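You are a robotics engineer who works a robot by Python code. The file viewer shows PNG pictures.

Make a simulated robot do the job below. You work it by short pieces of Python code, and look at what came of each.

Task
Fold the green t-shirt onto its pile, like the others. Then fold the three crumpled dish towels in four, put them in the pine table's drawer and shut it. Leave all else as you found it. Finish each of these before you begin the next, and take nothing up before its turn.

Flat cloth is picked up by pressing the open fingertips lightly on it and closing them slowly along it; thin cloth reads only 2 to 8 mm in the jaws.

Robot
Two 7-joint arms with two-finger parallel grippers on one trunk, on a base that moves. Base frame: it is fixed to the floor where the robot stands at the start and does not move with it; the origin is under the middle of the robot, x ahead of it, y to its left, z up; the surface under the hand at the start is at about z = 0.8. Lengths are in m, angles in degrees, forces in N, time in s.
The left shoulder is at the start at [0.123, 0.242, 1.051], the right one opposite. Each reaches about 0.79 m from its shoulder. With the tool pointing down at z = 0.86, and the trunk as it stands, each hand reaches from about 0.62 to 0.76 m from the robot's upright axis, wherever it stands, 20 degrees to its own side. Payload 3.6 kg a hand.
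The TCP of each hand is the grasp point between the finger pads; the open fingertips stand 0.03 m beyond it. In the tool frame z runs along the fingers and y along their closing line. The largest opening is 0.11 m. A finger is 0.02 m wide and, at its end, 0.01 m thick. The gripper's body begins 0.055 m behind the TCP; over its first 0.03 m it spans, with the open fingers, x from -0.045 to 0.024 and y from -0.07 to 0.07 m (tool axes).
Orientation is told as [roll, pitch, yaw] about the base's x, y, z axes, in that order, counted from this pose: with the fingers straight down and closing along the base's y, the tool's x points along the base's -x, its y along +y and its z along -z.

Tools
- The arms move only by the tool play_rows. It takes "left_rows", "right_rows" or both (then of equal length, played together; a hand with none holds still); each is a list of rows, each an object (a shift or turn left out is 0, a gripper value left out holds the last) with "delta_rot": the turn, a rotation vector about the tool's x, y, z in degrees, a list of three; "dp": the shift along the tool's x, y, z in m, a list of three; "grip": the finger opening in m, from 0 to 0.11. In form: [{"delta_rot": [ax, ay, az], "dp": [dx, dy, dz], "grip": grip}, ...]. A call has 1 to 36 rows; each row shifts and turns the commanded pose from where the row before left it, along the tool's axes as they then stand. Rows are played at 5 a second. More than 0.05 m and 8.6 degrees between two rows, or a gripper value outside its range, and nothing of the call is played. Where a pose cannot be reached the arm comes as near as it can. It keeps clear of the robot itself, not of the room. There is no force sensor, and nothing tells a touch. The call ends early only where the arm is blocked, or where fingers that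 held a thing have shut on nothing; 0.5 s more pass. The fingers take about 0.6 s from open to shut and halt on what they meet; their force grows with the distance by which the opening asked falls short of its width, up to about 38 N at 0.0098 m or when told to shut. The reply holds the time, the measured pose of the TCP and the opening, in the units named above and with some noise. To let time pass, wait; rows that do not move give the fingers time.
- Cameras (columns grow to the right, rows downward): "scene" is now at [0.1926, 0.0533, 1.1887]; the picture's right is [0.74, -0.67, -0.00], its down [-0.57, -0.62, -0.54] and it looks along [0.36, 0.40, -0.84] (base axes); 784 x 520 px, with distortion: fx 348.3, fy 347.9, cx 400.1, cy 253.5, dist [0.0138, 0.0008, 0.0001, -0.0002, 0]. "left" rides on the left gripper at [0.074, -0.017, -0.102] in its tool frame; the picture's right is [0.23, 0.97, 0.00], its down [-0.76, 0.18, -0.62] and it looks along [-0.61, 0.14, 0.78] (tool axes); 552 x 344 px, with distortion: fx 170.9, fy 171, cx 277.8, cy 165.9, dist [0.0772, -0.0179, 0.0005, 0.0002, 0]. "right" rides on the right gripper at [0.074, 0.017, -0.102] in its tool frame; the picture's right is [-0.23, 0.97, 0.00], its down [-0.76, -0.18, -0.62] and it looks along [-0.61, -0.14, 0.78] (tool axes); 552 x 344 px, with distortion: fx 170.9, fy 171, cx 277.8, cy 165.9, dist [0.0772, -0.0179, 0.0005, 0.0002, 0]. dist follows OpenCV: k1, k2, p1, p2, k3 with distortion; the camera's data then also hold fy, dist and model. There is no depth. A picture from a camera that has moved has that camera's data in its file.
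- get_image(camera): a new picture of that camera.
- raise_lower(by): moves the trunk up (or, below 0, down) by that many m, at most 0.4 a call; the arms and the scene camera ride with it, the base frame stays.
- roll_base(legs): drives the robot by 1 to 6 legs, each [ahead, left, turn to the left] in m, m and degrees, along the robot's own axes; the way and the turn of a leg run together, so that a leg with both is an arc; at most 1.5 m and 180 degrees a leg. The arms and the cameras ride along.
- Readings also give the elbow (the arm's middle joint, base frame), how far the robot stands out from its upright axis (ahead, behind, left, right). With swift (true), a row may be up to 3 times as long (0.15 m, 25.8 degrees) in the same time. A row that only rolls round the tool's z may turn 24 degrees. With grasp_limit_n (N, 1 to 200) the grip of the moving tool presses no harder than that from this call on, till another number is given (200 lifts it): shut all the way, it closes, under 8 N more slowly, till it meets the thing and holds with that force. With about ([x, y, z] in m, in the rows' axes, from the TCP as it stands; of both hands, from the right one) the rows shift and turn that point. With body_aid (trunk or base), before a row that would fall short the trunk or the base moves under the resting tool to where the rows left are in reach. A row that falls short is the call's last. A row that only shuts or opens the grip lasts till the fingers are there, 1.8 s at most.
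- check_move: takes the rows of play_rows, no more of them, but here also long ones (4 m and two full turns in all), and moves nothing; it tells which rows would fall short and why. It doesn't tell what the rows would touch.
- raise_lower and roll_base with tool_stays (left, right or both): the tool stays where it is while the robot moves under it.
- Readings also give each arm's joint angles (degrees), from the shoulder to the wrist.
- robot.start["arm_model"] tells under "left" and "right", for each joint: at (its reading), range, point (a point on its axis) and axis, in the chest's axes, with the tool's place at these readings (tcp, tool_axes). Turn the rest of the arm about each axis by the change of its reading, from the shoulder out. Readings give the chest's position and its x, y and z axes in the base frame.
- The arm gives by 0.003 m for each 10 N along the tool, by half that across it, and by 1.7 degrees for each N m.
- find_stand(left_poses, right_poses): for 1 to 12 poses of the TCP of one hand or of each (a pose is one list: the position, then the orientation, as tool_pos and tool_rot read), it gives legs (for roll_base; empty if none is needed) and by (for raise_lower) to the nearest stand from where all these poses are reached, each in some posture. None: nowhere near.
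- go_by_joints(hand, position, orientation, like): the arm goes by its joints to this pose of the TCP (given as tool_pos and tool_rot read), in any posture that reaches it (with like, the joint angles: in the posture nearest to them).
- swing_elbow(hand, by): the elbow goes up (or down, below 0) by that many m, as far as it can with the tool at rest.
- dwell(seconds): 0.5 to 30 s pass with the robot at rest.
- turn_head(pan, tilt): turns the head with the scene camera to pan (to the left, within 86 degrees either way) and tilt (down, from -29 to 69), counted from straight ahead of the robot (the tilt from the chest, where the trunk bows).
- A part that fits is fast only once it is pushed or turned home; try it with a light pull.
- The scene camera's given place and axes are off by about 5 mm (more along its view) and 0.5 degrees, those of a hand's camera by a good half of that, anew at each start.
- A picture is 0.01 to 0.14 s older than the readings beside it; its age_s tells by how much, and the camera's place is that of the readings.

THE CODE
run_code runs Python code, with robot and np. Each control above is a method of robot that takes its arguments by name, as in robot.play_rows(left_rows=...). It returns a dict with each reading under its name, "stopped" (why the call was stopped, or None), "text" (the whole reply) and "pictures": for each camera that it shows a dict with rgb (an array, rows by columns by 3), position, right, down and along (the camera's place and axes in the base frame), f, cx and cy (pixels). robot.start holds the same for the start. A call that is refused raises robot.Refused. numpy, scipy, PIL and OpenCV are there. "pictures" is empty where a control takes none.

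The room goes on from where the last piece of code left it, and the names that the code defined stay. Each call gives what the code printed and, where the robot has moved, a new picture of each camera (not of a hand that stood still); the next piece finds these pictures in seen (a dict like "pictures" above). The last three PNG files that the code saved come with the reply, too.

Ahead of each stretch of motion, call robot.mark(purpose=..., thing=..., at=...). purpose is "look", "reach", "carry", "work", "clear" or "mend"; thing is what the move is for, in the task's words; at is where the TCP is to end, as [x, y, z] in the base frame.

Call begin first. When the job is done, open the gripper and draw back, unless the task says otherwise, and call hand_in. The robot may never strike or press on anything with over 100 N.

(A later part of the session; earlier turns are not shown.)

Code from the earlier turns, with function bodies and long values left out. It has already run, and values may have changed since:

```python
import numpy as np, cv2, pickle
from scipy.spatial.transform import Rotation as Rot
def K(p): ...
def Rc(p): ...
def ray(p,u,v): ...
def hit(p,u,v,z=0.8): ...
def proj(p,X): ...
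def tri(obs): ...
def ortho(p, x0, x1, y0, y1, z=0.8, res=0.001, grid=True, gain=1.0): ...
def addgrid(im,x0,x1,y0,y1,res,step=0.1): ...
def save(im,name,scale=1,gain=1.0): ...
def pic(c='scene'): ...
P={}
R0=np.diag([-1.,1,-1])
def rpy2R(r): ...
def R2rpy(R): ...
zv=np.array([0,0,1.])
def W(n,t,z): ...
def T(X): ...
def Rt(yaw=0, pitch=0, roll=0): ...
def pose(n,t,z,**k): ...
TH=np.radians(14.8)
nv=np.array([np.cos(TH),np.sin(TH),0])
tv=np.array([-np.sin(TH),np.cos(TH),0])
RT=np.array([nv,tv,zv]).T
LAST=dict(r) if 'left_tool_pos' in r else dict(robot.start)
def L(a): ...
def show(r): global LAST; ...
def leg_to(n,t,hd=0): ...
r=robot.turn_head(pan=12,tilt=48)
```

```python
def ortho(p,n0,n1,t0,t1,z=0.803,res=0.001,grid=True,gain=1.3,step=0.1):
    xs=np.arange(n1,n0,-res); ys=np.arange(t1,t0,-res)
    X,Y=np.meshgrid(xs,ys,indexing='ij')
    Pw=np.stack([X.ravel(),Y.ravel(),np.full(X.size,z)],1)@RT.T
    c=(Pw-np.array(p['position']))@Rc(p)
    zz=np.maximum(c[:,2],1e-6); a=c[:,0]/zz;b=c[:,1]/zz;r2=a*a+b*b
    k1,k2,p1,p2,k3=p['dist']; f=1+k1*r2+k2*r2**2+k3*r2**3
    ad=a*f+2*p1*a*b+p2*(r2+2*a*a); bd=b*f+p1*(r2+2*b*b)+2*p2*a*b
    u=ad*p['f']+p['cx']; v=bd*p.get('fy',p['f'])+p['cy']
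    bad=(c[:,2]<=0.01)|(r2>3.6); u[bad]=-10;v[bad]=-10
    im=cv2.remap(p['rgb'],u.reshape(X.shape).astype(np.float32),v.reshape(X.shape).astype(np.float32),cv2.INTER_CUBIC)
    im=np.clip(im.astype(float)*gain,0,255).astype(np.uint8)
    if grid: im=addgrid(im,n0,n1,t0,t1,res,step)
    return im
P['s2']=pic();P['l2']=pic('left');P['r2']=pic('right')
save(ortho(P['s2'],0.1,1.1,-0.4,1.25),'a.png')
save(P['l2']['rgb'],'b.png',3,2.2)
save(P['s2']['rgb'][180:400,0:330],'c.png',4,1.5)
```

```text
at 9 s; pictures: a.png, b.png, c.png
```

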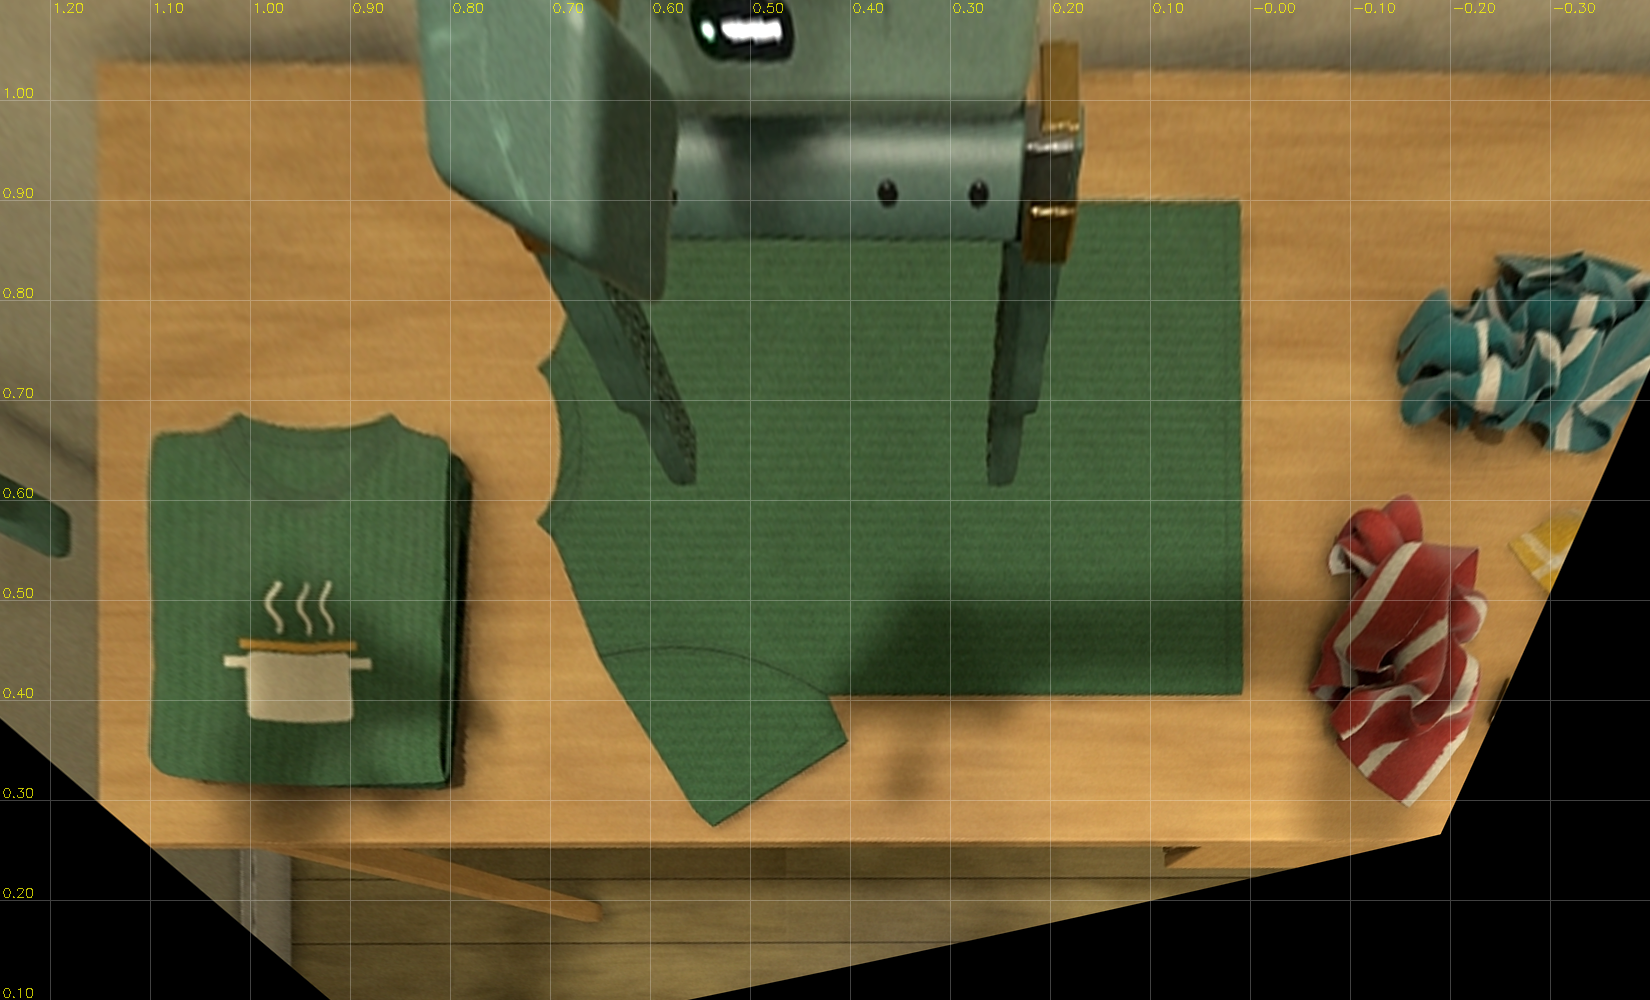

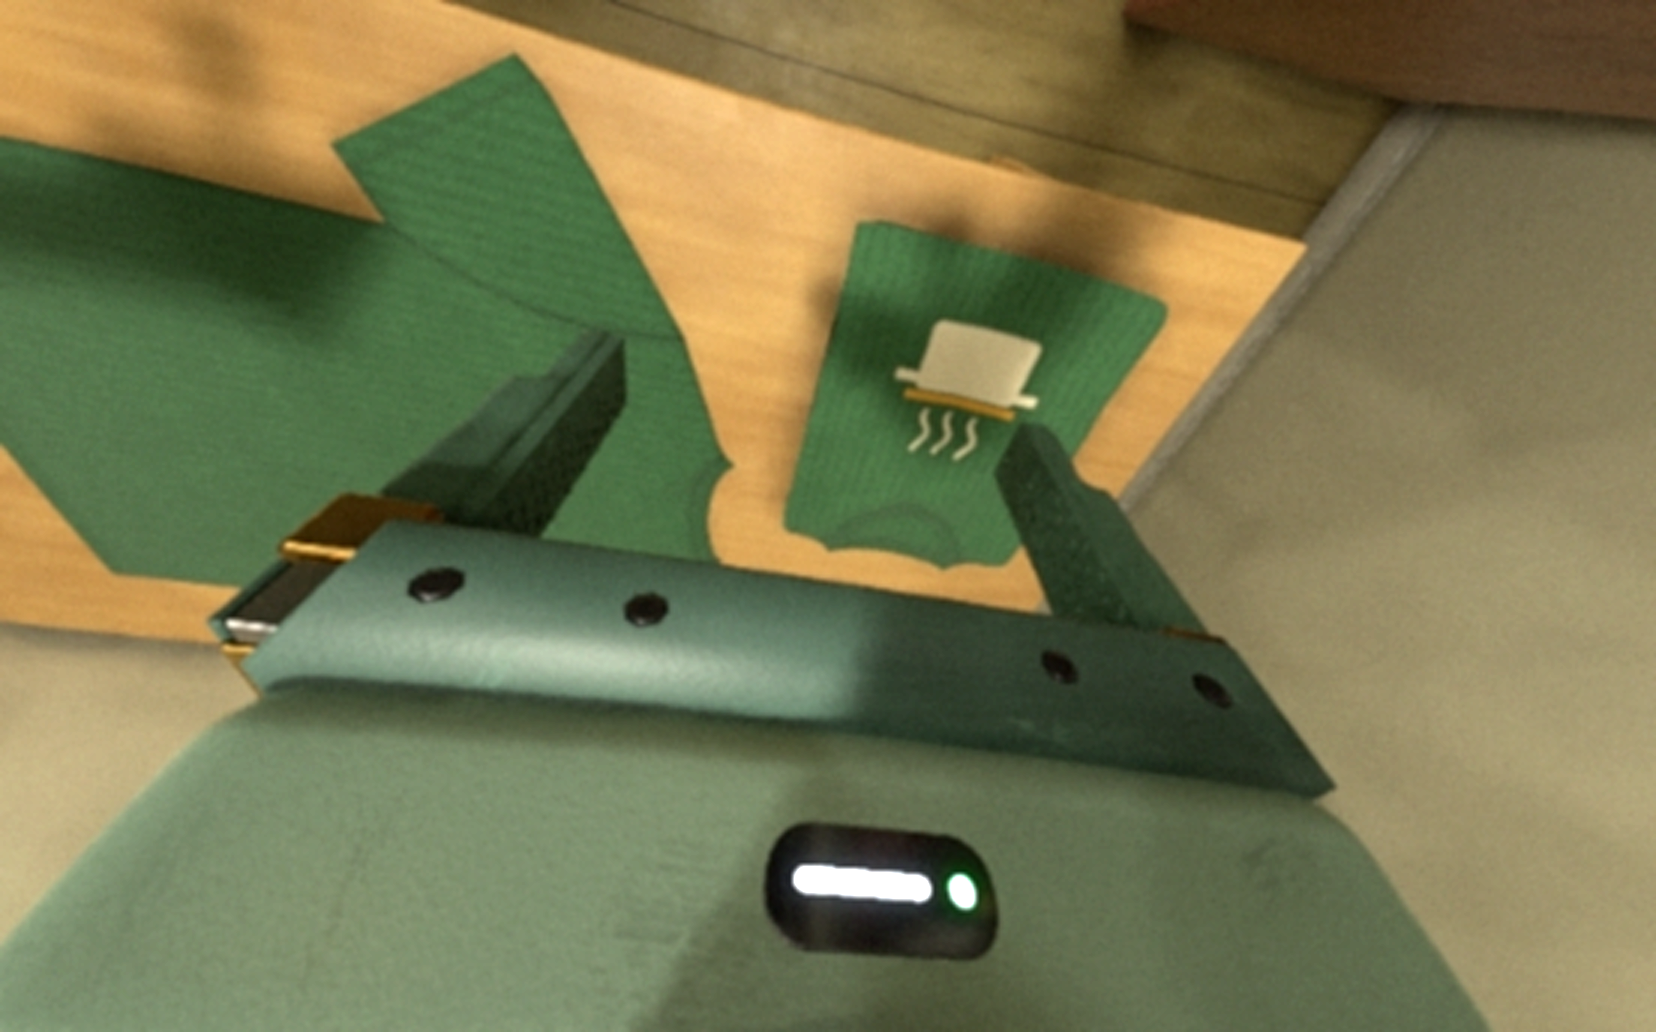

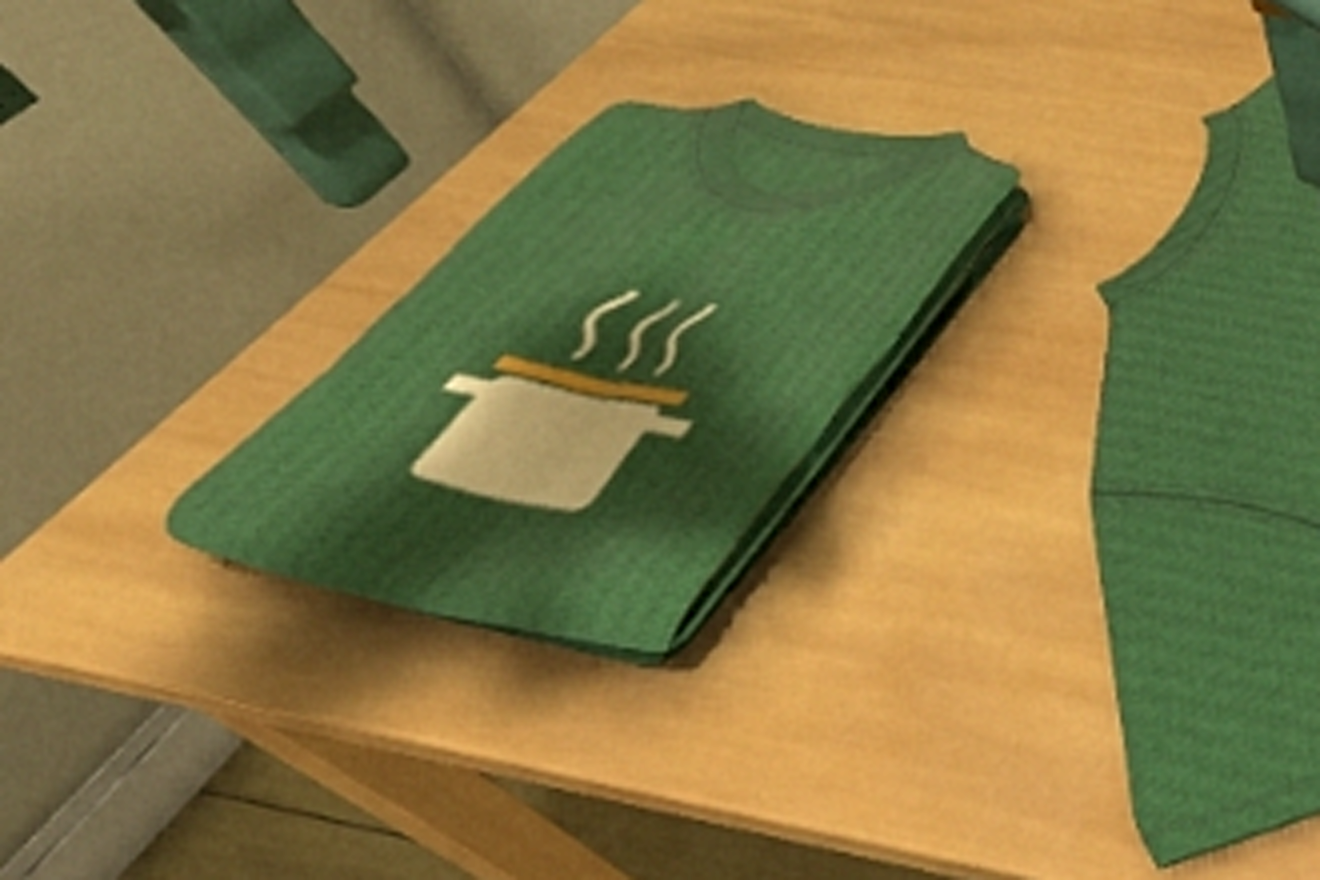

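```python
def trT(obs):
    X,e=tri(obs); print(T(X),e); return T(X)
s=P['s2'];l=P['l2'];rr=P['r2']
trT([(s,447/4,180+385/4),(l,1037/3,402/3)])
trT([(s,690/4,180+428/4),(l,897/3,373/3)])
trT([(s,750/4,180+100/4),(l,945/3,568/3)])
trT([(s,963/4,180+133/4),(l,830/3,550/3)])
trT([(s,1100/4,180+290/4),(l,733/3,465/3),(rr,409,130)])
trT([(s,1160/4,180+868/4),(l,516/3,54/3),(rr,358,22)])
trT([(s,607,386),(rr,178,127)])
save(ortho(s,0.2,0.8,0.6,1.2,z=0.842,res=0.0007),'a.png')
print('floor: cabinet corner',T(hit(l,1128/3,20/3,0)),T(hit(l,1400/3,100/3,0)),'wall base',T(hit(l,1310/3,235/3,0)),T(hit(s,0,428,0)),T(hit(s,50,372,0)))
print('cab',T(hit(s,0,483,0)),T(hit(s,75,502,0)))
print('table leg',T(hit(s,197,437,0)))
```

```text
[0.4025 0.9525 0.8627] [array([-0. ,  0.1]), array([-0.,  0.])]
[0.4083 0.8288 0.8539] [array([-0.1,  0.2]), array([-0.1,  0.2])]
[0.6433 0.9646 0.8388] [array([-0.3,  1.9]), array([-0.3,  1.3])]
[0.6487 0.825  0.8352] [array([-0.2,  1.3]), array([-0.2,  0.9])]
[0.5689 0.6992 0.8109] [array([1.6, 0.3]), array([0. , 0.1]), array([ 1.4, -0.5])]
[0.2727 0.5289 0.8138] [array([ 2.2, -1. ]), array([ 0.1, -1.8]), array([ 1.2, -0.1])]
[0.4021 0.0128 0.8162] [array([ 0.8, -0.9]), array([ 0.2, -0.7])]
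floor: cabinet corner [0.0519 1.211  0.    ] [0.0461 1.7598 0.    ] wall base [0.2707 1.7816 0.    ] [0.1844 1.8335 0.    ] [0.3981 1.8424 0.    ]
cab [0.045  1.6682 0.    ] [0.0487 1.3825 0.    ]
table leg [0.2997 1.1111 0.    ]
at 9 s; pictures: a.png
```

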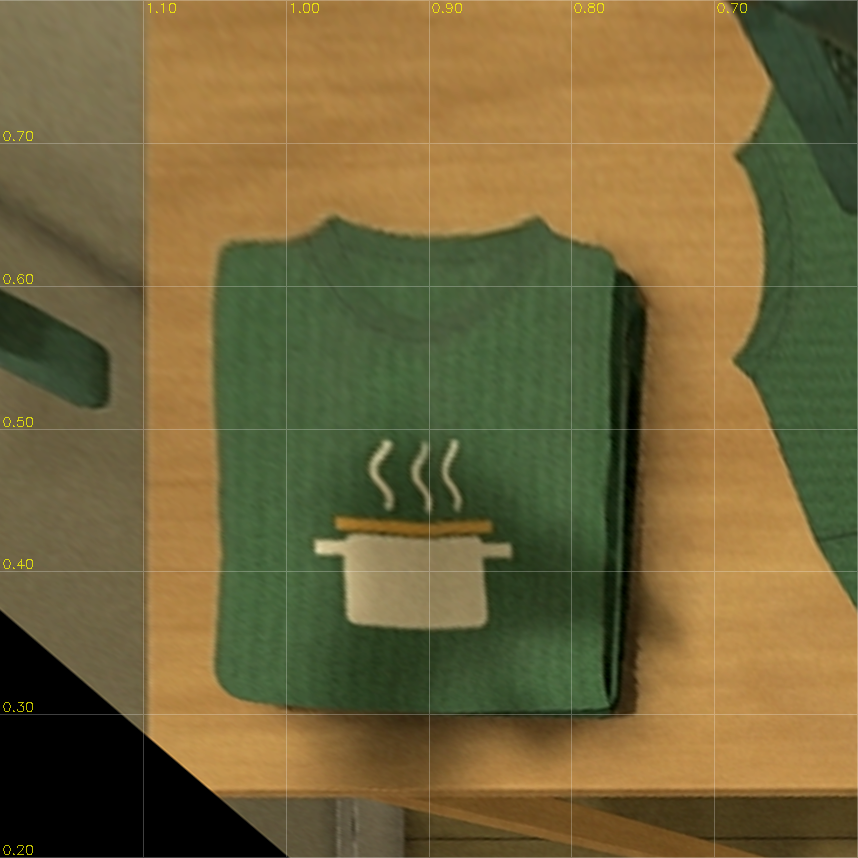

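```python
from scipy.interpolate import PchipInterpolator, CubicSpline
from scipy.spatial.transform import Slerp, RotationSpline
CMD={}
def sync(hs=('left','right')):
    for h in hs: CMD[h]=(np.array(LAST[h+'_tool_pos'],float),rpy2R(LAST[h+'_tool_rot']))
sync()
GR={'left':0.11,'right':0.11}
def cur(h):
    p,R=CMD[h]; e=Rot.from_matrix(RT.T@R@R0).as_euler('ZYX',degrees=True)*[1,-1,1]
    return np.r_[T(p),e,GR[h]]
TIP=0.03
def tipw(n,t,z,yaw=0,pitch=0,roll=0,g=None):
    # waypoint from the fingertip position
    R=RT.T@Rt(yaw,pitch,roll); p=np.array([n,t,z])-R[:,2]*TIP
    return [p[0],p[1],p[2],yaw,pitch,roll,g]
def sample(h,wps,start=None):
    # wps: list of (rows,[n,t,z,yaw,pitch,roll,grip]); None keeps the value
    c=cur(h) if start is None else np.array(start,float); ks=[0];vs=[c]
    for k,w in wps:
        w=list(w)+[None]*(7-len(w)); v=np.array([vs[-1][i] if w[i] is None else w[i] for i in range(7)],float)
        ks.append(ks[-1]+k);vs.append(v)
    vs=np.array(vs)
    if len(vs)>1: vs[0,3]+=360*np.round((vs[1,3]-vs[0,3])/360)
    return PchipInterpolator(ks,vs)(np.arange(1,ks[-1]+1))
def torows(h,S,start=None):
    p,R=CMD[h] if start is None else start; rows=[]; g0=GR[h]
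    for v in S:
        p2=W(*v[:3]);R2=Rt(*v[3:6])
        row={'dp':L(R.T@(p2-p)),'delta_rot':L(Rot.from_matrix(R.T@R2).as_rotvec(degrees=True)),'grip':float(np.clip(v[6],0,0.11))}
        rows.append(row);p,R=p2,R2
    return rows,(p,R)
def prep(left=None,right=None):
    S={h:(sample(h,w) if isinstance(w,list) else w) for h,w in (('left',left),('right',right)) if w is not None}
    N=max(len(s) for s in S.values())
    for h in S: S[h]=np.vstack([S[h]]+[S[h][-1:]]*(N-len(S[h])))
    return S,N
def chk(left=None,right=None):
    S,N=prep(left,right); kw={}
    for h in S:
        rows,_=torows(h,S[h])
        print(h,N,'rows; max step',round(max(np.linalg.norm(r['dp']) for r in rows),3),round(max(np.linalg.norm(r['delta_rot']) for r in rows),1))
        if N>36:
            idx=np.unique(np.round(np.linspace(0,N-1,36)).astype(int)); rows,_=torows(h,S[h][idx])
        kw[h+'_rows']=rows
    r=robot.check_move(**kw); print(r['text']); return r
def go(left=None,right=None,quiet=False,**opt):
    global LAST
    S,N=prep(left,right)
    for h in S:
        rows,_=torows(h,S[h]); a=max(np.linalg.norm(r['dp']) for r in rows);b=max(np.linalg.norm(r['delta_rot']) for r in rows)
        lim=3 if opt.get('swift') else 1
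        assert a<=0.05*lim and b<=8.6*lim,(h,a,b)
    for i in range(0,N,36):
        kw={};ends={}
        for h in S: kw[h+'_rows'],ends[h]=torows(h,S[h][i:i+36])
        r=robot.play_rows(**kw,**opt); LAST=r
        for h in S: CMD[h]=ends[h];GR[h]=float(S[h][i:i+36][-1,6])
        if r['stopped']:
            print('STOPPED',r['text']); sync(list(S)); break
    if not quiet:
        show(r)
        for h in S: print(h,'meas-cmd',np.round(T(np.array(r[h+'_tool_pos'])-CMD[h][0])*1000,1))
    extra=[x for x in r['text'].split('\n') if not any(x.startswith(k) for k in ('t:','left_','right_','trunk travel','robot x','stands out','chest ','head pan'))]
    if extra and not r['stopped']: print('NOTE',extra)
    return r
def mark(purpose,thing,w): robot.mark(purpose=purpose,thing=thing,at=L(np.round(W(*w[:3]),3)))
A=np.array([0.275,0.537]);B=np.array([0.358,0.403]);u=(B-A)/np.linalg.norm(B-A);w_=np.array([-u[1],u[0]])
gl=A+0.055*u+0.016*w_; print(gl,u,w_)
Lw=[(9,tipw(gl[0]-0.005,gl[1],0.87,32,15,0,0.05)),(4,tipw(gl[0],gl[1],0.815,32,15,0,0.05))]
Rw=[(10,tipw(0.415,0.045,0.87,0,15,0,0.05)),(3,tipw(0.421,0.045,0.815,0,15,0,0.05))]
r=chk(Lw,Rw)
```

```text
[0.3176 0.4987] [ 0.5266 -0.8501] [0.8501 0.5266]
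left 13 rows; max step 0.061 6.4
right 13 rows; max step 0.066 2.6
left hand would fall short: row 8, 9, 10, 11, 12, 13 (row 8: joint 1, 2 at its end (1 is at the shoulder); short by 0.014 m and 1.0 degrees; another posture of the arm reaches the last pose; with body_aid the robot looks for a place from which the rows are in reach)
at 9 s; pictures: scene
```

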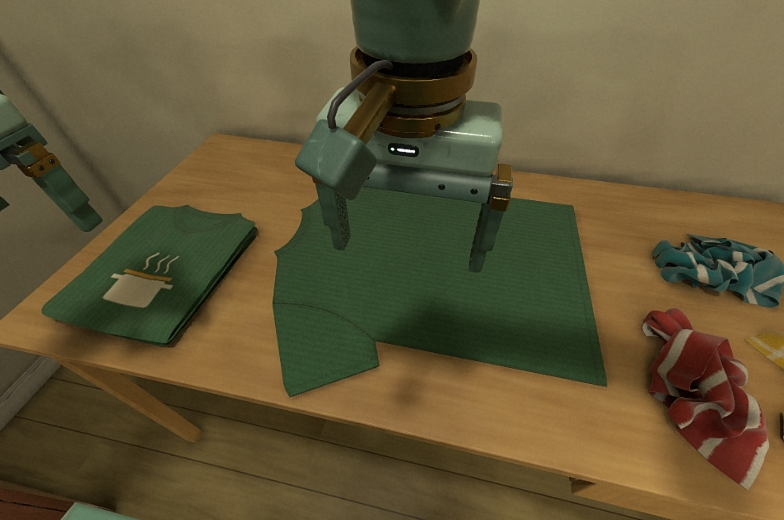

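```python
from scipy.optimize import least_squares
AM=robot.start['arm_model']
def fkc(h,q):
    m=AM[h]; R=np.eye(3);p=np.zeros(3);pts=[];axs=[]
    for i in range(7):
        a=np.array(m['axis'][i]);a=a/np.linalg.norm(a);o=np.array(m['point'][i])
        pts.append(R@o+p);axs.append(R@a)
        Ri=Rot.from_rotvec(a*np.radians(q[i]-m['at'][i])).as_matrix()
        p=p+R@(o-Ri@o);R=R@Ri
    return R@np.array(m['tcp'])+p,R@np.array(m['tool_axes']).T,np.array(pts),np.array(axs)
def chest(r=None):
    r=r or LAST; return np.array(r['chest position']),np.array(r['chest axes']).T
def chest_at(n,t,z,hd=0):
    bow=np.interp(z,[0.887,1.056,1.255,1.65],[24,16.8,5.3,0]); x=np.interp(z,[0.887,1.056,1.255,1.65],[0.15,0.104,0.036,0.0])
    Rh=Rot.from_euler('z',hd,degrees=True).as_matrix()
    return W(*(np.array([n,t,z])+Rh@np.array([x,0,0]))),RT@Rh@Rot.from_euler('y',bow,degrees=True).as_matrix()
def fk(h,q,ch=None):
    c,Rch=ch or chest(); p,R,pts,axs=fkc(h,q); return c+Rch@p,Rch@R,pts@Rch.T+c,axs@Rch.T
def ik(h,w,q0,ch=None,it=60,center=0.0):
    ch=ch or chest(); pt=W(*w[:3]);Rtg=Rt(*w[3:6]); rg=np.array(AM[h]['range']);q=np.clip(np.array(q0,float),rg[:,0]+1,rg[:,1]-1)
    for k in range(it):
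        p,R,pts,axs=fk(h,q,ch)
        e=np.r_[pt-p,0.25*Rot.from_matrix(Rtg@R.T).as_rotvec()]
        if np.linalg.norm(e)<2e-4 and (center==0 or k>15): break
        J=np.vstack([np.cross(axs,p-pts).T,0.25*axs.T])
        Ji=J.T@np.linalg.inv(J@J.T+1e-4*np.eye(6)); dq=Ji@e
        if center and k<it-10:
            x=(q-rg.mean(1))/(rg[:,1]-rg[:,0])*2; dq+=-(np.eye(7)-Ji@J)@(center*x**3)
        dq=np.degrees(dq); dq*=min(1,20/np.abs(dq).max()); q=np.clip(q+dq,rg[:,0]+1,rg[:,1]-1)
    return q,np.linalg.norm(e),T(pts[3])
for h in ('left','right'): print(fk(h,LAST[h+'_joint angles'])[0],LAST[h+'_tool_pos'])
rng=np.random.default_rng(0)
def fam(h,w,ch=None,N=40):
    rg=np.array(AM[h]['range']);out=[]
    for i in range(N):
        q,e,el=ik(h,w,rg[:,0]+rng.random(7)*(rg[:,1]-rg[:,0]),ch,it=80,center=0.3)
        if e<1e-3 and not any(np.abs(q-o[0]).max()<15 for o in out): out.append((q,el))
    for q,el in out: print(h,np.round(q),np.round(el,2))
    return out
fam('left',Lw[-1][1]);print();fam('right',Rw[-1][1]);print()
fam('left',[0.55,0.5,0.85,-30,-15,0]);print();fam('right',[0.42,0.05,0.85,0,-25,0]);
```

```text
[0.1055 0.8051 1.167 ] [0.1061, 0.805, 1.1664]
[0.2115 0.4124 1.2039] [0.2117, 0.4127, 1.2038]
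left [  81.   40. -123.  122. -163.   85.  -74.] [0.26 0.72 1.18]
left [  -3.    4.  -16.  122.   37. -129.   92.] [0.   0.55 0.94]
left [  15.   33.  -44.  122.  152.  126. -142.] [0.08 0.69 0.99]
left [   6.   24.  -32.  122.   54. -130.  116.] [0.05 0.65 0.96]
left [  -6.  -10.   -7.  122.   22. -123.   72.] [-0.01  0.47  0.95]
left [  21.   38.  -52.  122.   63. -122.  131.] [0.11 0.71 1.01]

right [ 14. -17.  16. 106. 127. 116. 122.] [0.1  0.13 0.96]
right [  87.   45. -124.  105. -143.   58. -116.] [ 0.25 -0.16  1.2 ]
right [ 60.  51. -88. 105.  69. -77.  86.] [ 0.2  -0.17  1.13]
right [  72.   50. -103.  105. -149.   69. -129.] [ 0.22 -0.17  1.16]
right [  17.   26.  -23.  105.   58. -111.   63.] [ 0.11 -0.08  0.98]


right [  55.   29.  -61.   68.  116. -130.   80.] [ 0.25 -0.08  1.08]
right [  65.   32.  -82.   68.  122. -114.   73.] [ 0.27 -0.09  1.12]
at 9 s; pictures: none, as the robot has not moved
```

```python
def track(h,q0,items):
    q=np.array(q0,float)
    for ch,w in items:
        q,e,el=ik(h,w,q,ch,it=80,center=0.3); print(h,np.round(w[:6],2),'q',np.round(q),'e',round(e,4),'elb',np.round(el,2))
c1=chest_at(-0.035,0.29,1.155);c2=chest_at(-0.055,0.29,1.155);c3=chest_at(0.04,0.29,1.155)
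itL=[(c1,tipw(0.31,0.5,0.95,32,15)),(c1,tipw(0.318,0.5,0.805,32,15)),(c2,tipw(0.39,0.5,0.96,0,0)),(c2,tipw(0.512,0.5,0.815,-32,-25)),(c3,tipw(0.79,0.5,0.805,-32,30)),(c3,tipw(0.6,0.5,1.0,0,10)),(c3,tipw(0.39,0.5,0.815,32,20))]
itR=[(c1,tipw(0.42,0.045,0.95,0,15)),(c1,tipw(0.42,0.045,0.805,0,15)),(c2,tipw(0.39,0.045,0.86,0,0)),(c2,tipw(0.41,0.045,0.815,0,-30)),(c3,tipw(0.69,0.045,0.805,0,0)),(c3,tipw(0.6,0.045,0.9,0,10)),(c3,tipw(0.5,0.045,0.815,0,35))]
track('left',[50,45,-80,122,75,-95,125],itL);print()
track('left',[81,40,-123,122,-163,85,-74],itL);print()
track('right',[60,51,-88,105,69,-77,86],itR);print()
track('right',LAST['right_joint angles'],itR)
```

```text
left [ 0.3   0.5   0.98 32.   15.    0.  ] q [ 124.   50. -110.  143.  116. -104.  162.] e 0.0439 elb [0.26 0.75 1.23]
left [ 0.31  0.5   0.83 32.   15.    0.  ] q [  69.   51.  -90.  140.   86. -120.  161.] e 0.0 elb [0.24 0.76 1.04]
left [0.39 0.5  0.99 0.   0.   0.  ] q [ 108.   51.  -93.  118.  130. -109.  103.] e 0.0001 elb [0.25 0.75 1.18]
left [  0.52   0.49   0.84 -32.   -25.     0.  ] q [  85.   13.  -83.   44.  126. -134.   49.] e 0.0002 elb [0.33 0.57 1.07]
left [  0.78   0.51   0.83 -32.    30.     0.  ] q [ 74.  16. -48.  36.  79. -69.  -5.] e 0.0001 elb [0.41 0.59 1.03]
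left [ 0.59  0.5   1.03  0.   10.    0.  ] q [ 105.   42.  -83.   98.  123. -114.   93.] e 0.0001 elb [0.38 0.72 1.17]
left [ 0.38  0.49  0.84 32.   20.    0.  ] q [  73.   49.  -95.  143.   86. -126.  170.] e 0.0005 elb [0.33 0.75 1.04]

left [ 0.3   0.5   0.98 32.   15.    0.  ] q [ 122.   51. -108.  143. -130.  106.  -84.] e 0.0437 elb [0.26 0.76 1.22]
left [ 0.31  0.5   0.83 32.   15.    0.  ] q [ 100.   45. -124.  140. -158.   95.  -73.] e 0.0 elb [0.29 0.73 1.13]
left [0.39 0.5  0.99 0.   0.   0.  ] q [ 120.   49. -107.  118. -111.   99. -144.] e 0.0001 elb [0.25 0.75 1.21]
left [  0.52   0.49   0.84 -32.   -25.     0.  ] q [ 101.    8. -130.   44.  -94.  107. -171.] e 0.2007 elb [0.35 0.55 1.13]
left [  0.78   0.51   0.83 -32.    30.     0.  ] q [  88.   20.  -97.   37.  -91.   51. -171.] e 0.1869 elb [0.42 0.61 1.08]
left [ 0.59  0.5   1.03  0.   10.    0.  ] q [ 124.   41. -109.   98. -110.   93. -153.] e 0.0001 elb [0.37 0.71 1.24]
left [ 0.38  0.49  0.84 32.   20.    0.  ] q [ 106.   39. -131.  143. -161.   97.  -64.] e 0.0009 elb [0.39 0.71 1.16]

right [ 0.41  0.04  0.98  0.   15.    0.  ] q [  97.   61.  -83.  130.  111. -107.  102.] e 0.0001 elb [ 0.23 -0.21  1.14]
right [ 0.41  0.04  0.83  0.   15.    0.  ] q [ 66.  58. -76. 123.  81. -96.  95.] e 0.0001 elb [ 0.21 -0.2   1.05]
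right [0.39 0.04 0.89 0.   0.   0.  ] q [  85.   56.  -85.  117.  112. -106.   95.] e 0.0001 elb [ 0.23 -0.19  1.1 ]
right [  0.42   0.04   0.84   0.   -30.     0.  ] q [  87.   37.  -94.   77.  143. -121.   82.] e 0.0002 elb [ 0.29 -0.12  1.08]
right [0.69 0.04 0.84 0.   0.   0.  ] q [  78.   20.  -63.   46.   96. -107.   55.] e 0.0001 elb [ 0.41 -0.04  1.05]
right [ 0.59  0.04  0.93  0.   10.    0.  ] q [  86.   47.  -76.   99.  107. -107.   85.] e 0.0001 elb [ 0.36 -0.16  1.1 ]
right [ 0.48  0.04  0.84  0.   35.    0.  ] q [ 45.  60. -63. 134.  50. -92.  98.] e 0.0001 elb [ 0.24 -0.21  1.01]

right [ 0.41  0.04  0.98  0.   15.    0.  ] q [ 117.   60. -106.  130. -127.   93. -138.] e 0.0001 elb [ 0.23 -0.21  1.19]
right [ 0.41  0.04  0.83  0.   15.    0.  ] q [  96.   57. -111.  123. -145.   78. -126.] e 0.0002 elb [ 0.25 -0.2   1.12]
right [0.39 0.04 0.89 0.   0.   0.  ] q [ 106.   54. -110.  117. -121.   88. -143.] e 0.0001 elb [ 0.24 -0.19  1.16]
right [  0.42   0.04   0.84   0.   -30.     0.  ] q [ 100.   34. -118.   77.  -97.  104. -171.] e 0.0247 elb [ 0.31 -0.1   1.13]
right [0.69 0.04 0.84 0.   0.   0.  ] q [  97.   21. -113.   46.  -99.   82. -171.] e 0.0397 elb [ 0.43 -0.04  1.12]
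right [ 0.59  0.04  0.93  0.   10.    0.  ] q [ 113.   45. -112.   99. -116.   82. -149.] e 0.0001 elb [ 0.36 -0.16  1.19]
right [ 0.48  0.04  0.84  0.   35.    0.  ] q [ 100.   58. -125.  135. -163.   78. -103.] e 0.0804 elb [ 0.31 -0.21  1.13]
at 9 s; pictures: none, as the robot has not moved
```

```python
def gbj(h,w,like=None):
    global LAST
    kw={} if like is None else {'like':L(like)}
    r=robot.go_by_joints(hand=h,position=L(W(*w[:3])),orientation=L(R2rpy(Rt(*w[3:6]))),**kw)
    LAST=r; CMD[h]=(W(*w[:3]),Rt(*w[3:6])); show(r); print('meas-cmd',np.round(T(np.array(r[h+'_tool_pos'])-CMD[h][0])*1000,1)); return r
wl=tipw(0.31,0.4987,0.89,32,12); wr=tipw(0.413,0.045,0.89,0,12)
ql=ik('left',wl,[50,45,-80,122,75,-95,125],center=0.3);qr=ik('right',wr,[60,51,-88,105,69,-77,86],center=0.3);print(ql,qr)
mark('reach','green t-shirt, near hem corner',wr); gbj('right',wr,qr[0])
mark('reach','green t-shirt, near cuff',wl); gbj('left',wl,ql[0])
```

```text
(array([  60.1009,   50.3016,  -84.8839,  132.203 ,   85.2043, -114.1048,
        150.5759]), np.float64(4.277103110488023e-06), array([0.2022, 0.7546, 1.1279])) (array([ 60.1978,  53.8769, -75.3042, 114.0882,  83.8923, -94.709 ,
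        88.6695]), np.float64(8.452057865014884e-05), array([ 0.1961, -0.1858,  1.1408]))
left ntz [0.3083 0.751  1.1664] ypr [ 0.3 -0.2 -0.5] open 0.11 q [9.2, 129.3, -14.2, 113.8, 148.2, -80.9, 33.6] elb [0.0348 0.7779 1.448 ]
right ntz [0.4072 0.0445 0.9187] ypr [-0.1 11.8  0.1] open 0.11 q [59.8, 53.8, -74.9, 113.8, 84.1, -94.9, 88.5] elb [ 0.1959 -0.1862  1.14  ]
t 13.0 base nt [-0.0355  0.291 ] hd -0.0 chest [0.0018 0.2906 1.2559] bow 5.3 travel [-0.369, 0.394] out [0.47, 0.31, 0.56, 0.55] stopped None
meas-cmd [ 0.4 -0.5 -0.6]
left ntz [0.3047 0.4951 0.9197] ypr [32.  11.9  0.2] open 0.11 q [60.4, 50.2, -85.2, 132.1, 85.6, -114.2, 150.9] elb [0.2034 0.7541 1.1291]
right ntz [0.4072 0.0446 0.9189] ypr [ 0.  12.   0.1] open 0.11 q [59.7, 53.9, -74.8, 114.1, 83.8, -94.9, 88.6] elb [ 0.1948 -0.186   1.14  ]
t 16.3 base nt [-0.0355  0.291 ] hd -0.0 chest [0.0018 0.2905 1.2556] bow 5.3 travel [-0.369, 0.394] out [0.47, 0.31, 0.53, 0.55] stopped None
meas-cmd [-0.  -0.3  0.4]
at 16 s; pictures: scene, right, left
```

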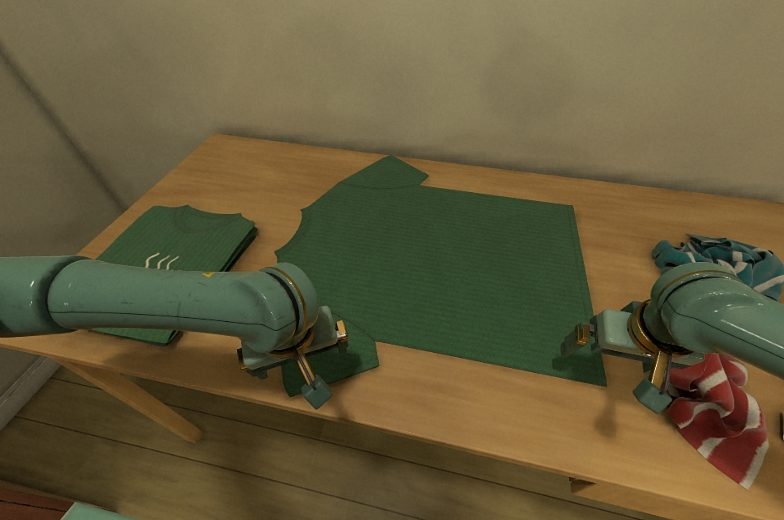

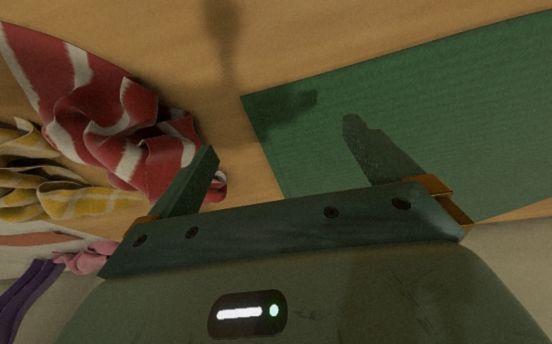

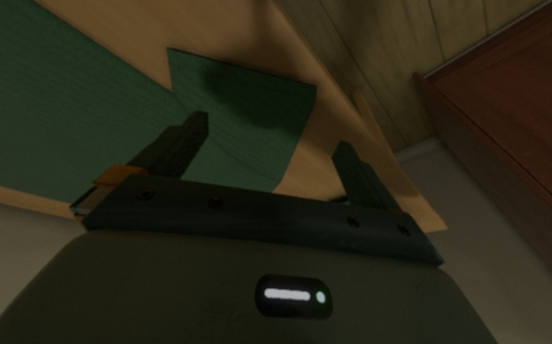

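```python
P['s3']=seen['scene'];P['l3']=seen['left'];P['r3']=seen['right']
trT([(P['r3'],240.5,96),(P['r2'],178,127),(P['r0'],314,110)])
trT([(P['l3'],316.5,86),(P['l2'],516/3,54/3)])
trT([(P['l3'],167,47),(P['l2'],333/3,144/3)])
for z in (0.80,0.805,0.81):
    print(z,T(hit(P['r3'],240.5,96,z)),T(hit(P['l3'],316.5,86,z)),T(hit(P['l3'],167,47,z)))
save(np.hstack([ortho(P['l3'],0.2,0.5,0.35,0.7,0.805,0.0005,gain=2.5,step=0.05),ortho(P['r3'],0.3,0.6,-0.15,0.2,0.805,0.0005,gain=2,step=0.05)]),'a.png')
save(ortho(P['s3'],0.2,1.1,-0.2,0.9,0.805),'b.png')
```

```text
[0.4081 0.003  0.805 ] [array([-0.8, -0.9]), array([0.1, 0.1]), array([0.4, 0.3])]
[0.2766 0.5234 0.8031] [array([ 0.1, -0.1]), array([-0. ,  0.1])]
[0.3621 0.3901 0.8035] [array([ 0.3, -0.1]), array([-0.1,  0.1])]
0.8 [0.4118 0.002  0.8   ] [0.2774 0.5249 0.8   ] [0.3646 0.3892 0.8   ]
0.805 [0.4094 0.0035 0.805 ] [0.2764 0.5226 0.805 ] [0.3614 0.3903 0.805 ]
0.81 [0.407  0.0049 0.81  ] [0.2753 0.5203 0.81  ] [0.3582 0.3913 0.81  ]
at 16 s; pictures: a.png, b.png
```

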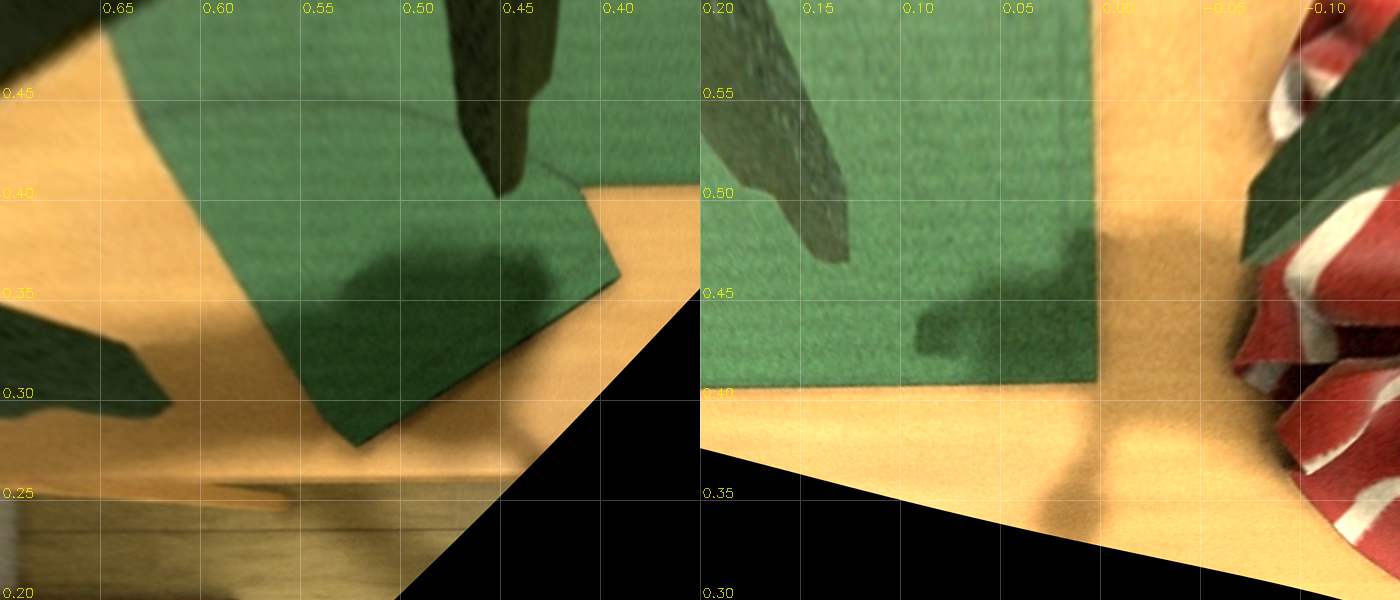

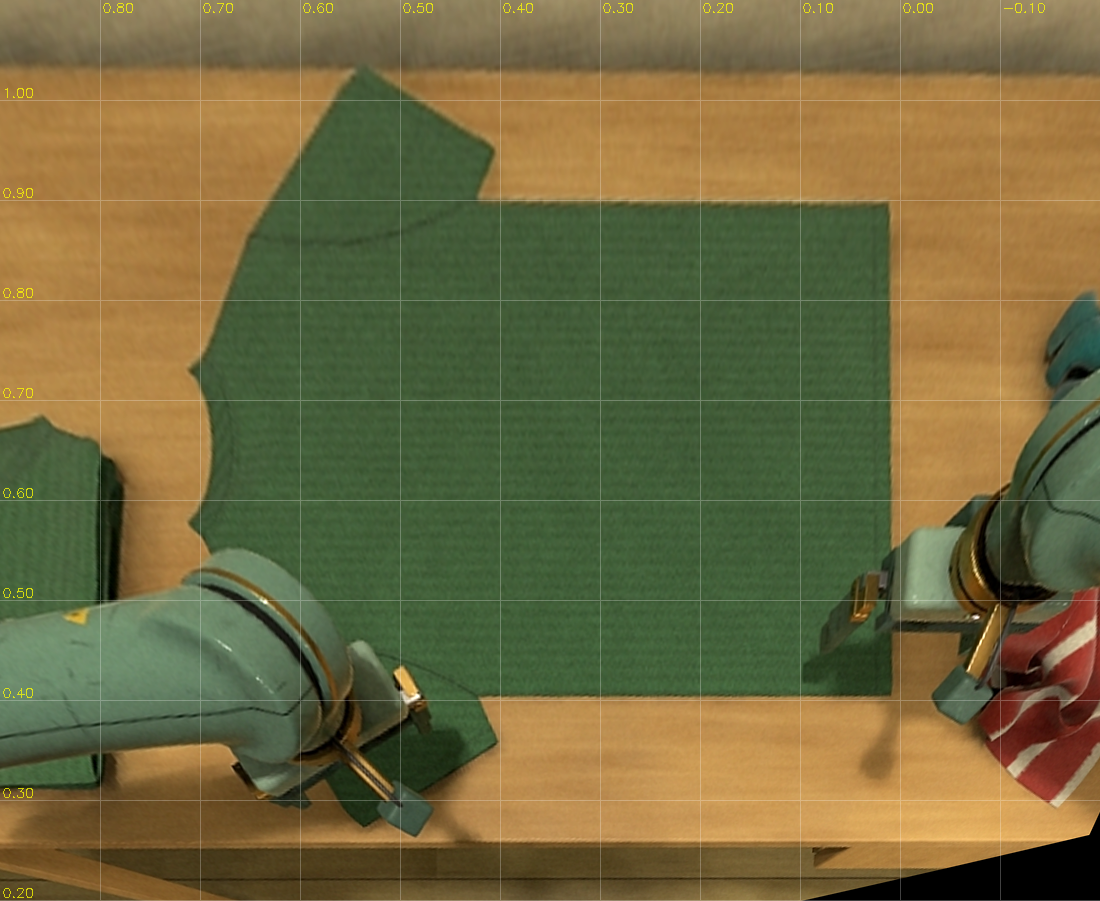

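```python
A=np.array([0.2765,0.523]);B=np.array([0.362,0.390]);u=(B-A)/np.linalg.norm(B-A);w_=np.array([-u[1],u[0]])
gl=A+0.052*u+0.015*w_; gr=np.array([0.423,0.036]); print(gl)
Lw=[(4,tipw(gl[0],gl[1],0.818,32,12,0,0.04)),(3,tipw(gl[0],gl[1],0.803,32,12,0,0.04))]
Rw=[(4,tipw(gr[0],gr[1],0.818,0,12,0,0.04)),(3,tipw(gr[0],gr[1],0.803,0,12,0,0.04))]
mark('reach','green t-shirt, near cuff and hem corner',Lw[-1][1])
r=go(Lw,Rw)
```

```text
[0.3172 0.4874]
left ntz [0.3116 0.4844 0.8345] ypr [32.2 12.  -0.2] open 0.0396 q [50.6, 44.9, -87.1, 119.2, 68.4, -102.2, 142.1] elb [0.1924 0.7321 1.086 ]
right ntz [0.4177 0.0357 0.8344] ypr [-0.  12.2  0. ] open 0.0401 q [51.4, 49.3, -75.8, 101.3, 71.5, -81.8, 79.1] elb [ 0.1902 -0.1692  1.1031]
t 17.9 base nt [-0.0355  0.291 ] hd -0.0 chest [0.0013 0.2905 1.2557] bow 5.3 travel [-0.369, 0.394] out [0.48, 0.31, 0.51, 0.53] stopped None
left meas-cmd [-0.4  0.3  2.2]
right meas-cmd [ 0.9 -0.3  2.1]
NOTE ["left joints allow a turn about the tool's z of: [330.0, -30.0]", "right joints allow a turn about the tool's z of: [100.0, -260.0]"]
at 18 s; pictures: scene, right, left
```

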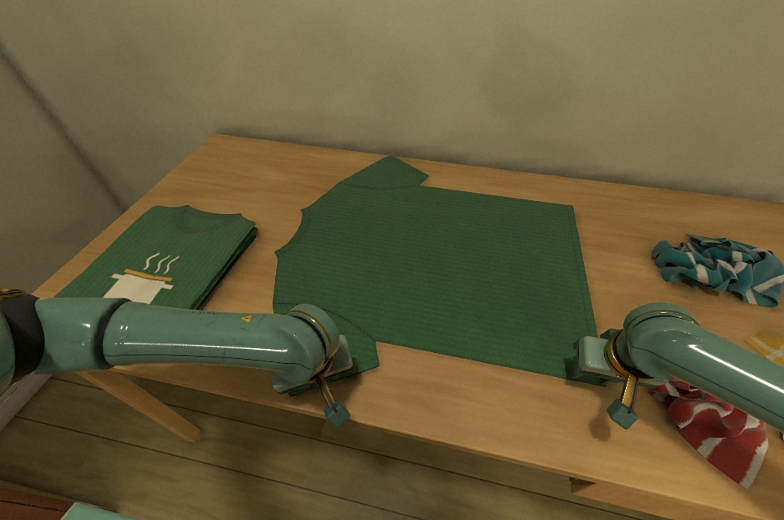

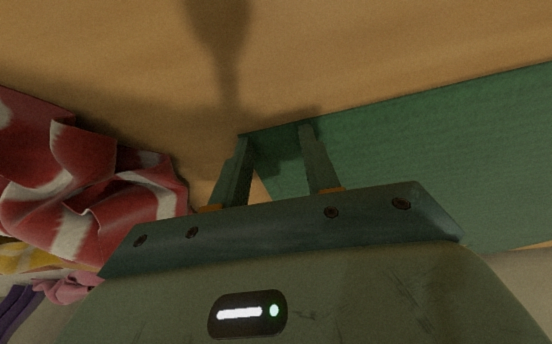

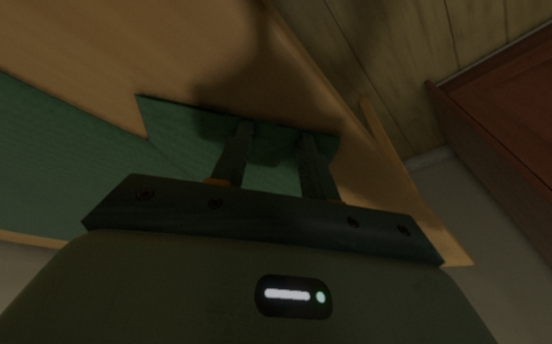

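```python
def pinch(h,shift=(0,0,0),k=5,extra=1):
    c=cur(h); S=[]
    for i in range(1,k+1):
        v=c.copy(); v[:3]+=np.array(shift)*i/k; v[6]=c[6]*(1-i/k); S.append(v)
    S+= [S[-1].copy()]*extra
    return np.array(S)
mark('work','green t-shirt, pinch near side',cur('left'))
r=go(pinch('left'),pinch('right',(0,0.016,0)))
cl=cur('left');cr=cur('right')
r=go([(4,[cl[0]+0.003,None,cl[2]+0.04])],[(4,[cr[0]+0.003,None,cr[2]+0.04])])
```

```text
left ntz [0.3118 0.4836 0.8345] ypr [32.  12.1 -0.2] open 0.0041 q [50.6, 44.8, -87.1, 119.2, 68.4, -102.3, 142.0] elb [0.1924 0.7319 1.0849]
right ntz [0.4175 0.0512 0.8344] ypr [-0.1 12.4 -0.1] open 0.0036 q [51.6, 47.1, -76.1, 101.5, 70.9, -83.8, 81.8] elb [ 0.1957 -0.1602  1.098 ]
t 19.7 base nt [-0.0355  0.291 ] hd -0.0 chest [0.0011 0.29   1.2556] bow 5.3 travel [-0.369, 0.394] out [0.48, 0.31, 0.5, 0.52] stopped None
left meas-cmd [-0.2 -0.5  2.2]
right meas-cmd [ 0.8 -0.8  2.1]
NOTE ["left joints allow a turn about the tool's z of: [330.0, -30.0]", "right joints allow a turn about the tool's z of: [90.0, -260.0]"]
left ntz [0.3149 0.4844 0.8719] ypr [32.  12.1 -0. ] open 0.0041 q [54.5, 46.3, -85.6, 124.3, 75.9, -108.4, 145.6] elb [0.2003 0.7383 1.101 ]
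right ntz [0.4203 0.052  0.8723] ypr [ 0.  11.8 -0. ] open 0.0034 q [55.2, 49.0, -74.9, 105.9, 77.3, -89.6, 84.2] elb [ 0.2008 -0.168   1.114 ]
t 21.0 base nt [-0.0355  0.291 ] hd -0.0 chest [0.0019 0.2906 1.2556] bow 5.3 travel [-0.369, 0.394] out [0.48, 0.31, 0.51, 0.53] stopped None
left meas-cmd [-0.1  0.4 -0.4]
right meas-cmd [ 0.6 -0.  -0. ]
NOTE ["left joints allow a turn about the tool's z of: [330.0, -30.0]", "right joints allow a turn about the tool's z of: [90.0, -260.0]"]
at 21 s; pictures: scene, right, left
```

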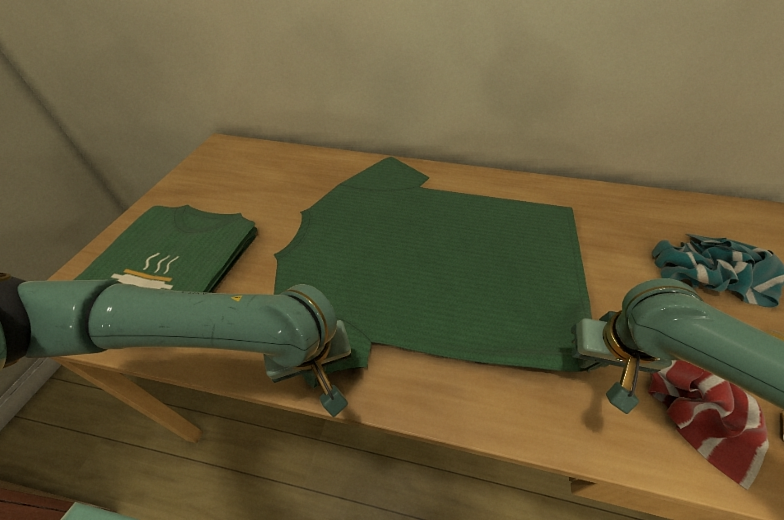

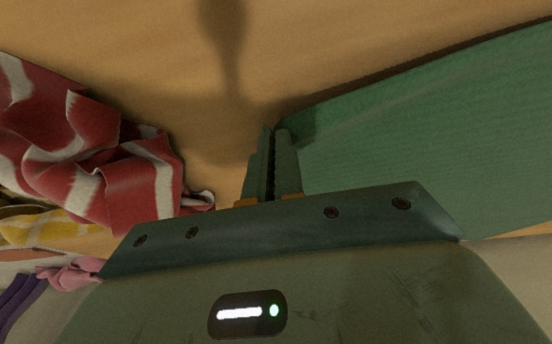

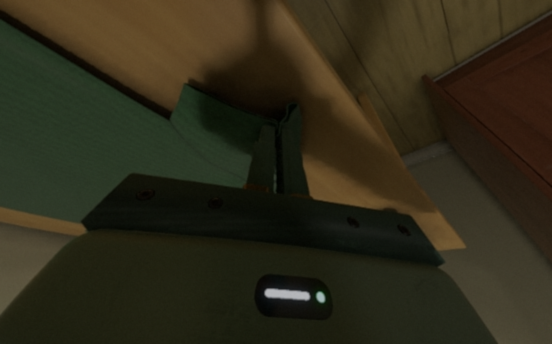

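```python
def roll(n,t,hd=0,**kw):
    r=robot.roll_base(legs=[leg_to(n,t,hd)],**kw); show(r); sync(); return r
c=cur('left'); mark('work','green t-shirt, draw it within reach',[c[0]-0.18,c[1],c[2]])
r=roll(-0.215,0.291)
P['s4']=pic()
save(ortho(P['s4'],0.05,1.05,-0.2,0.9,0.805),'b.png')
```

```text
left ntz [0.134  0.4836 0.8726] ypr [32.  12.1 -0. ] open 0.0041 q [54.4, 46.3, -85.6, 124.3, 76.0, -108.5, 145.8] elb [0.021  0.7371 1.101 ]
right ntz [0.2403 0.0512 0.8726] ypr [ 0.  11.9 -0.1] open 0.0034 q [55.2, 48.9, -74.9, 105.8, 77.3, -89.6, 84.2] elb [ 0.0206 -0.1678  1.1141]
t 22.8 base nt [-0.2161  0.2871] hd 0.4 chest [-0.1789  0.2899  1.2557] bow 5.3 travel [-0.369, 0.394] out [0.48, 0.32, 0.51, 0.53] stopped None
at 23 s; pictures: scene, right, left, b.png
```

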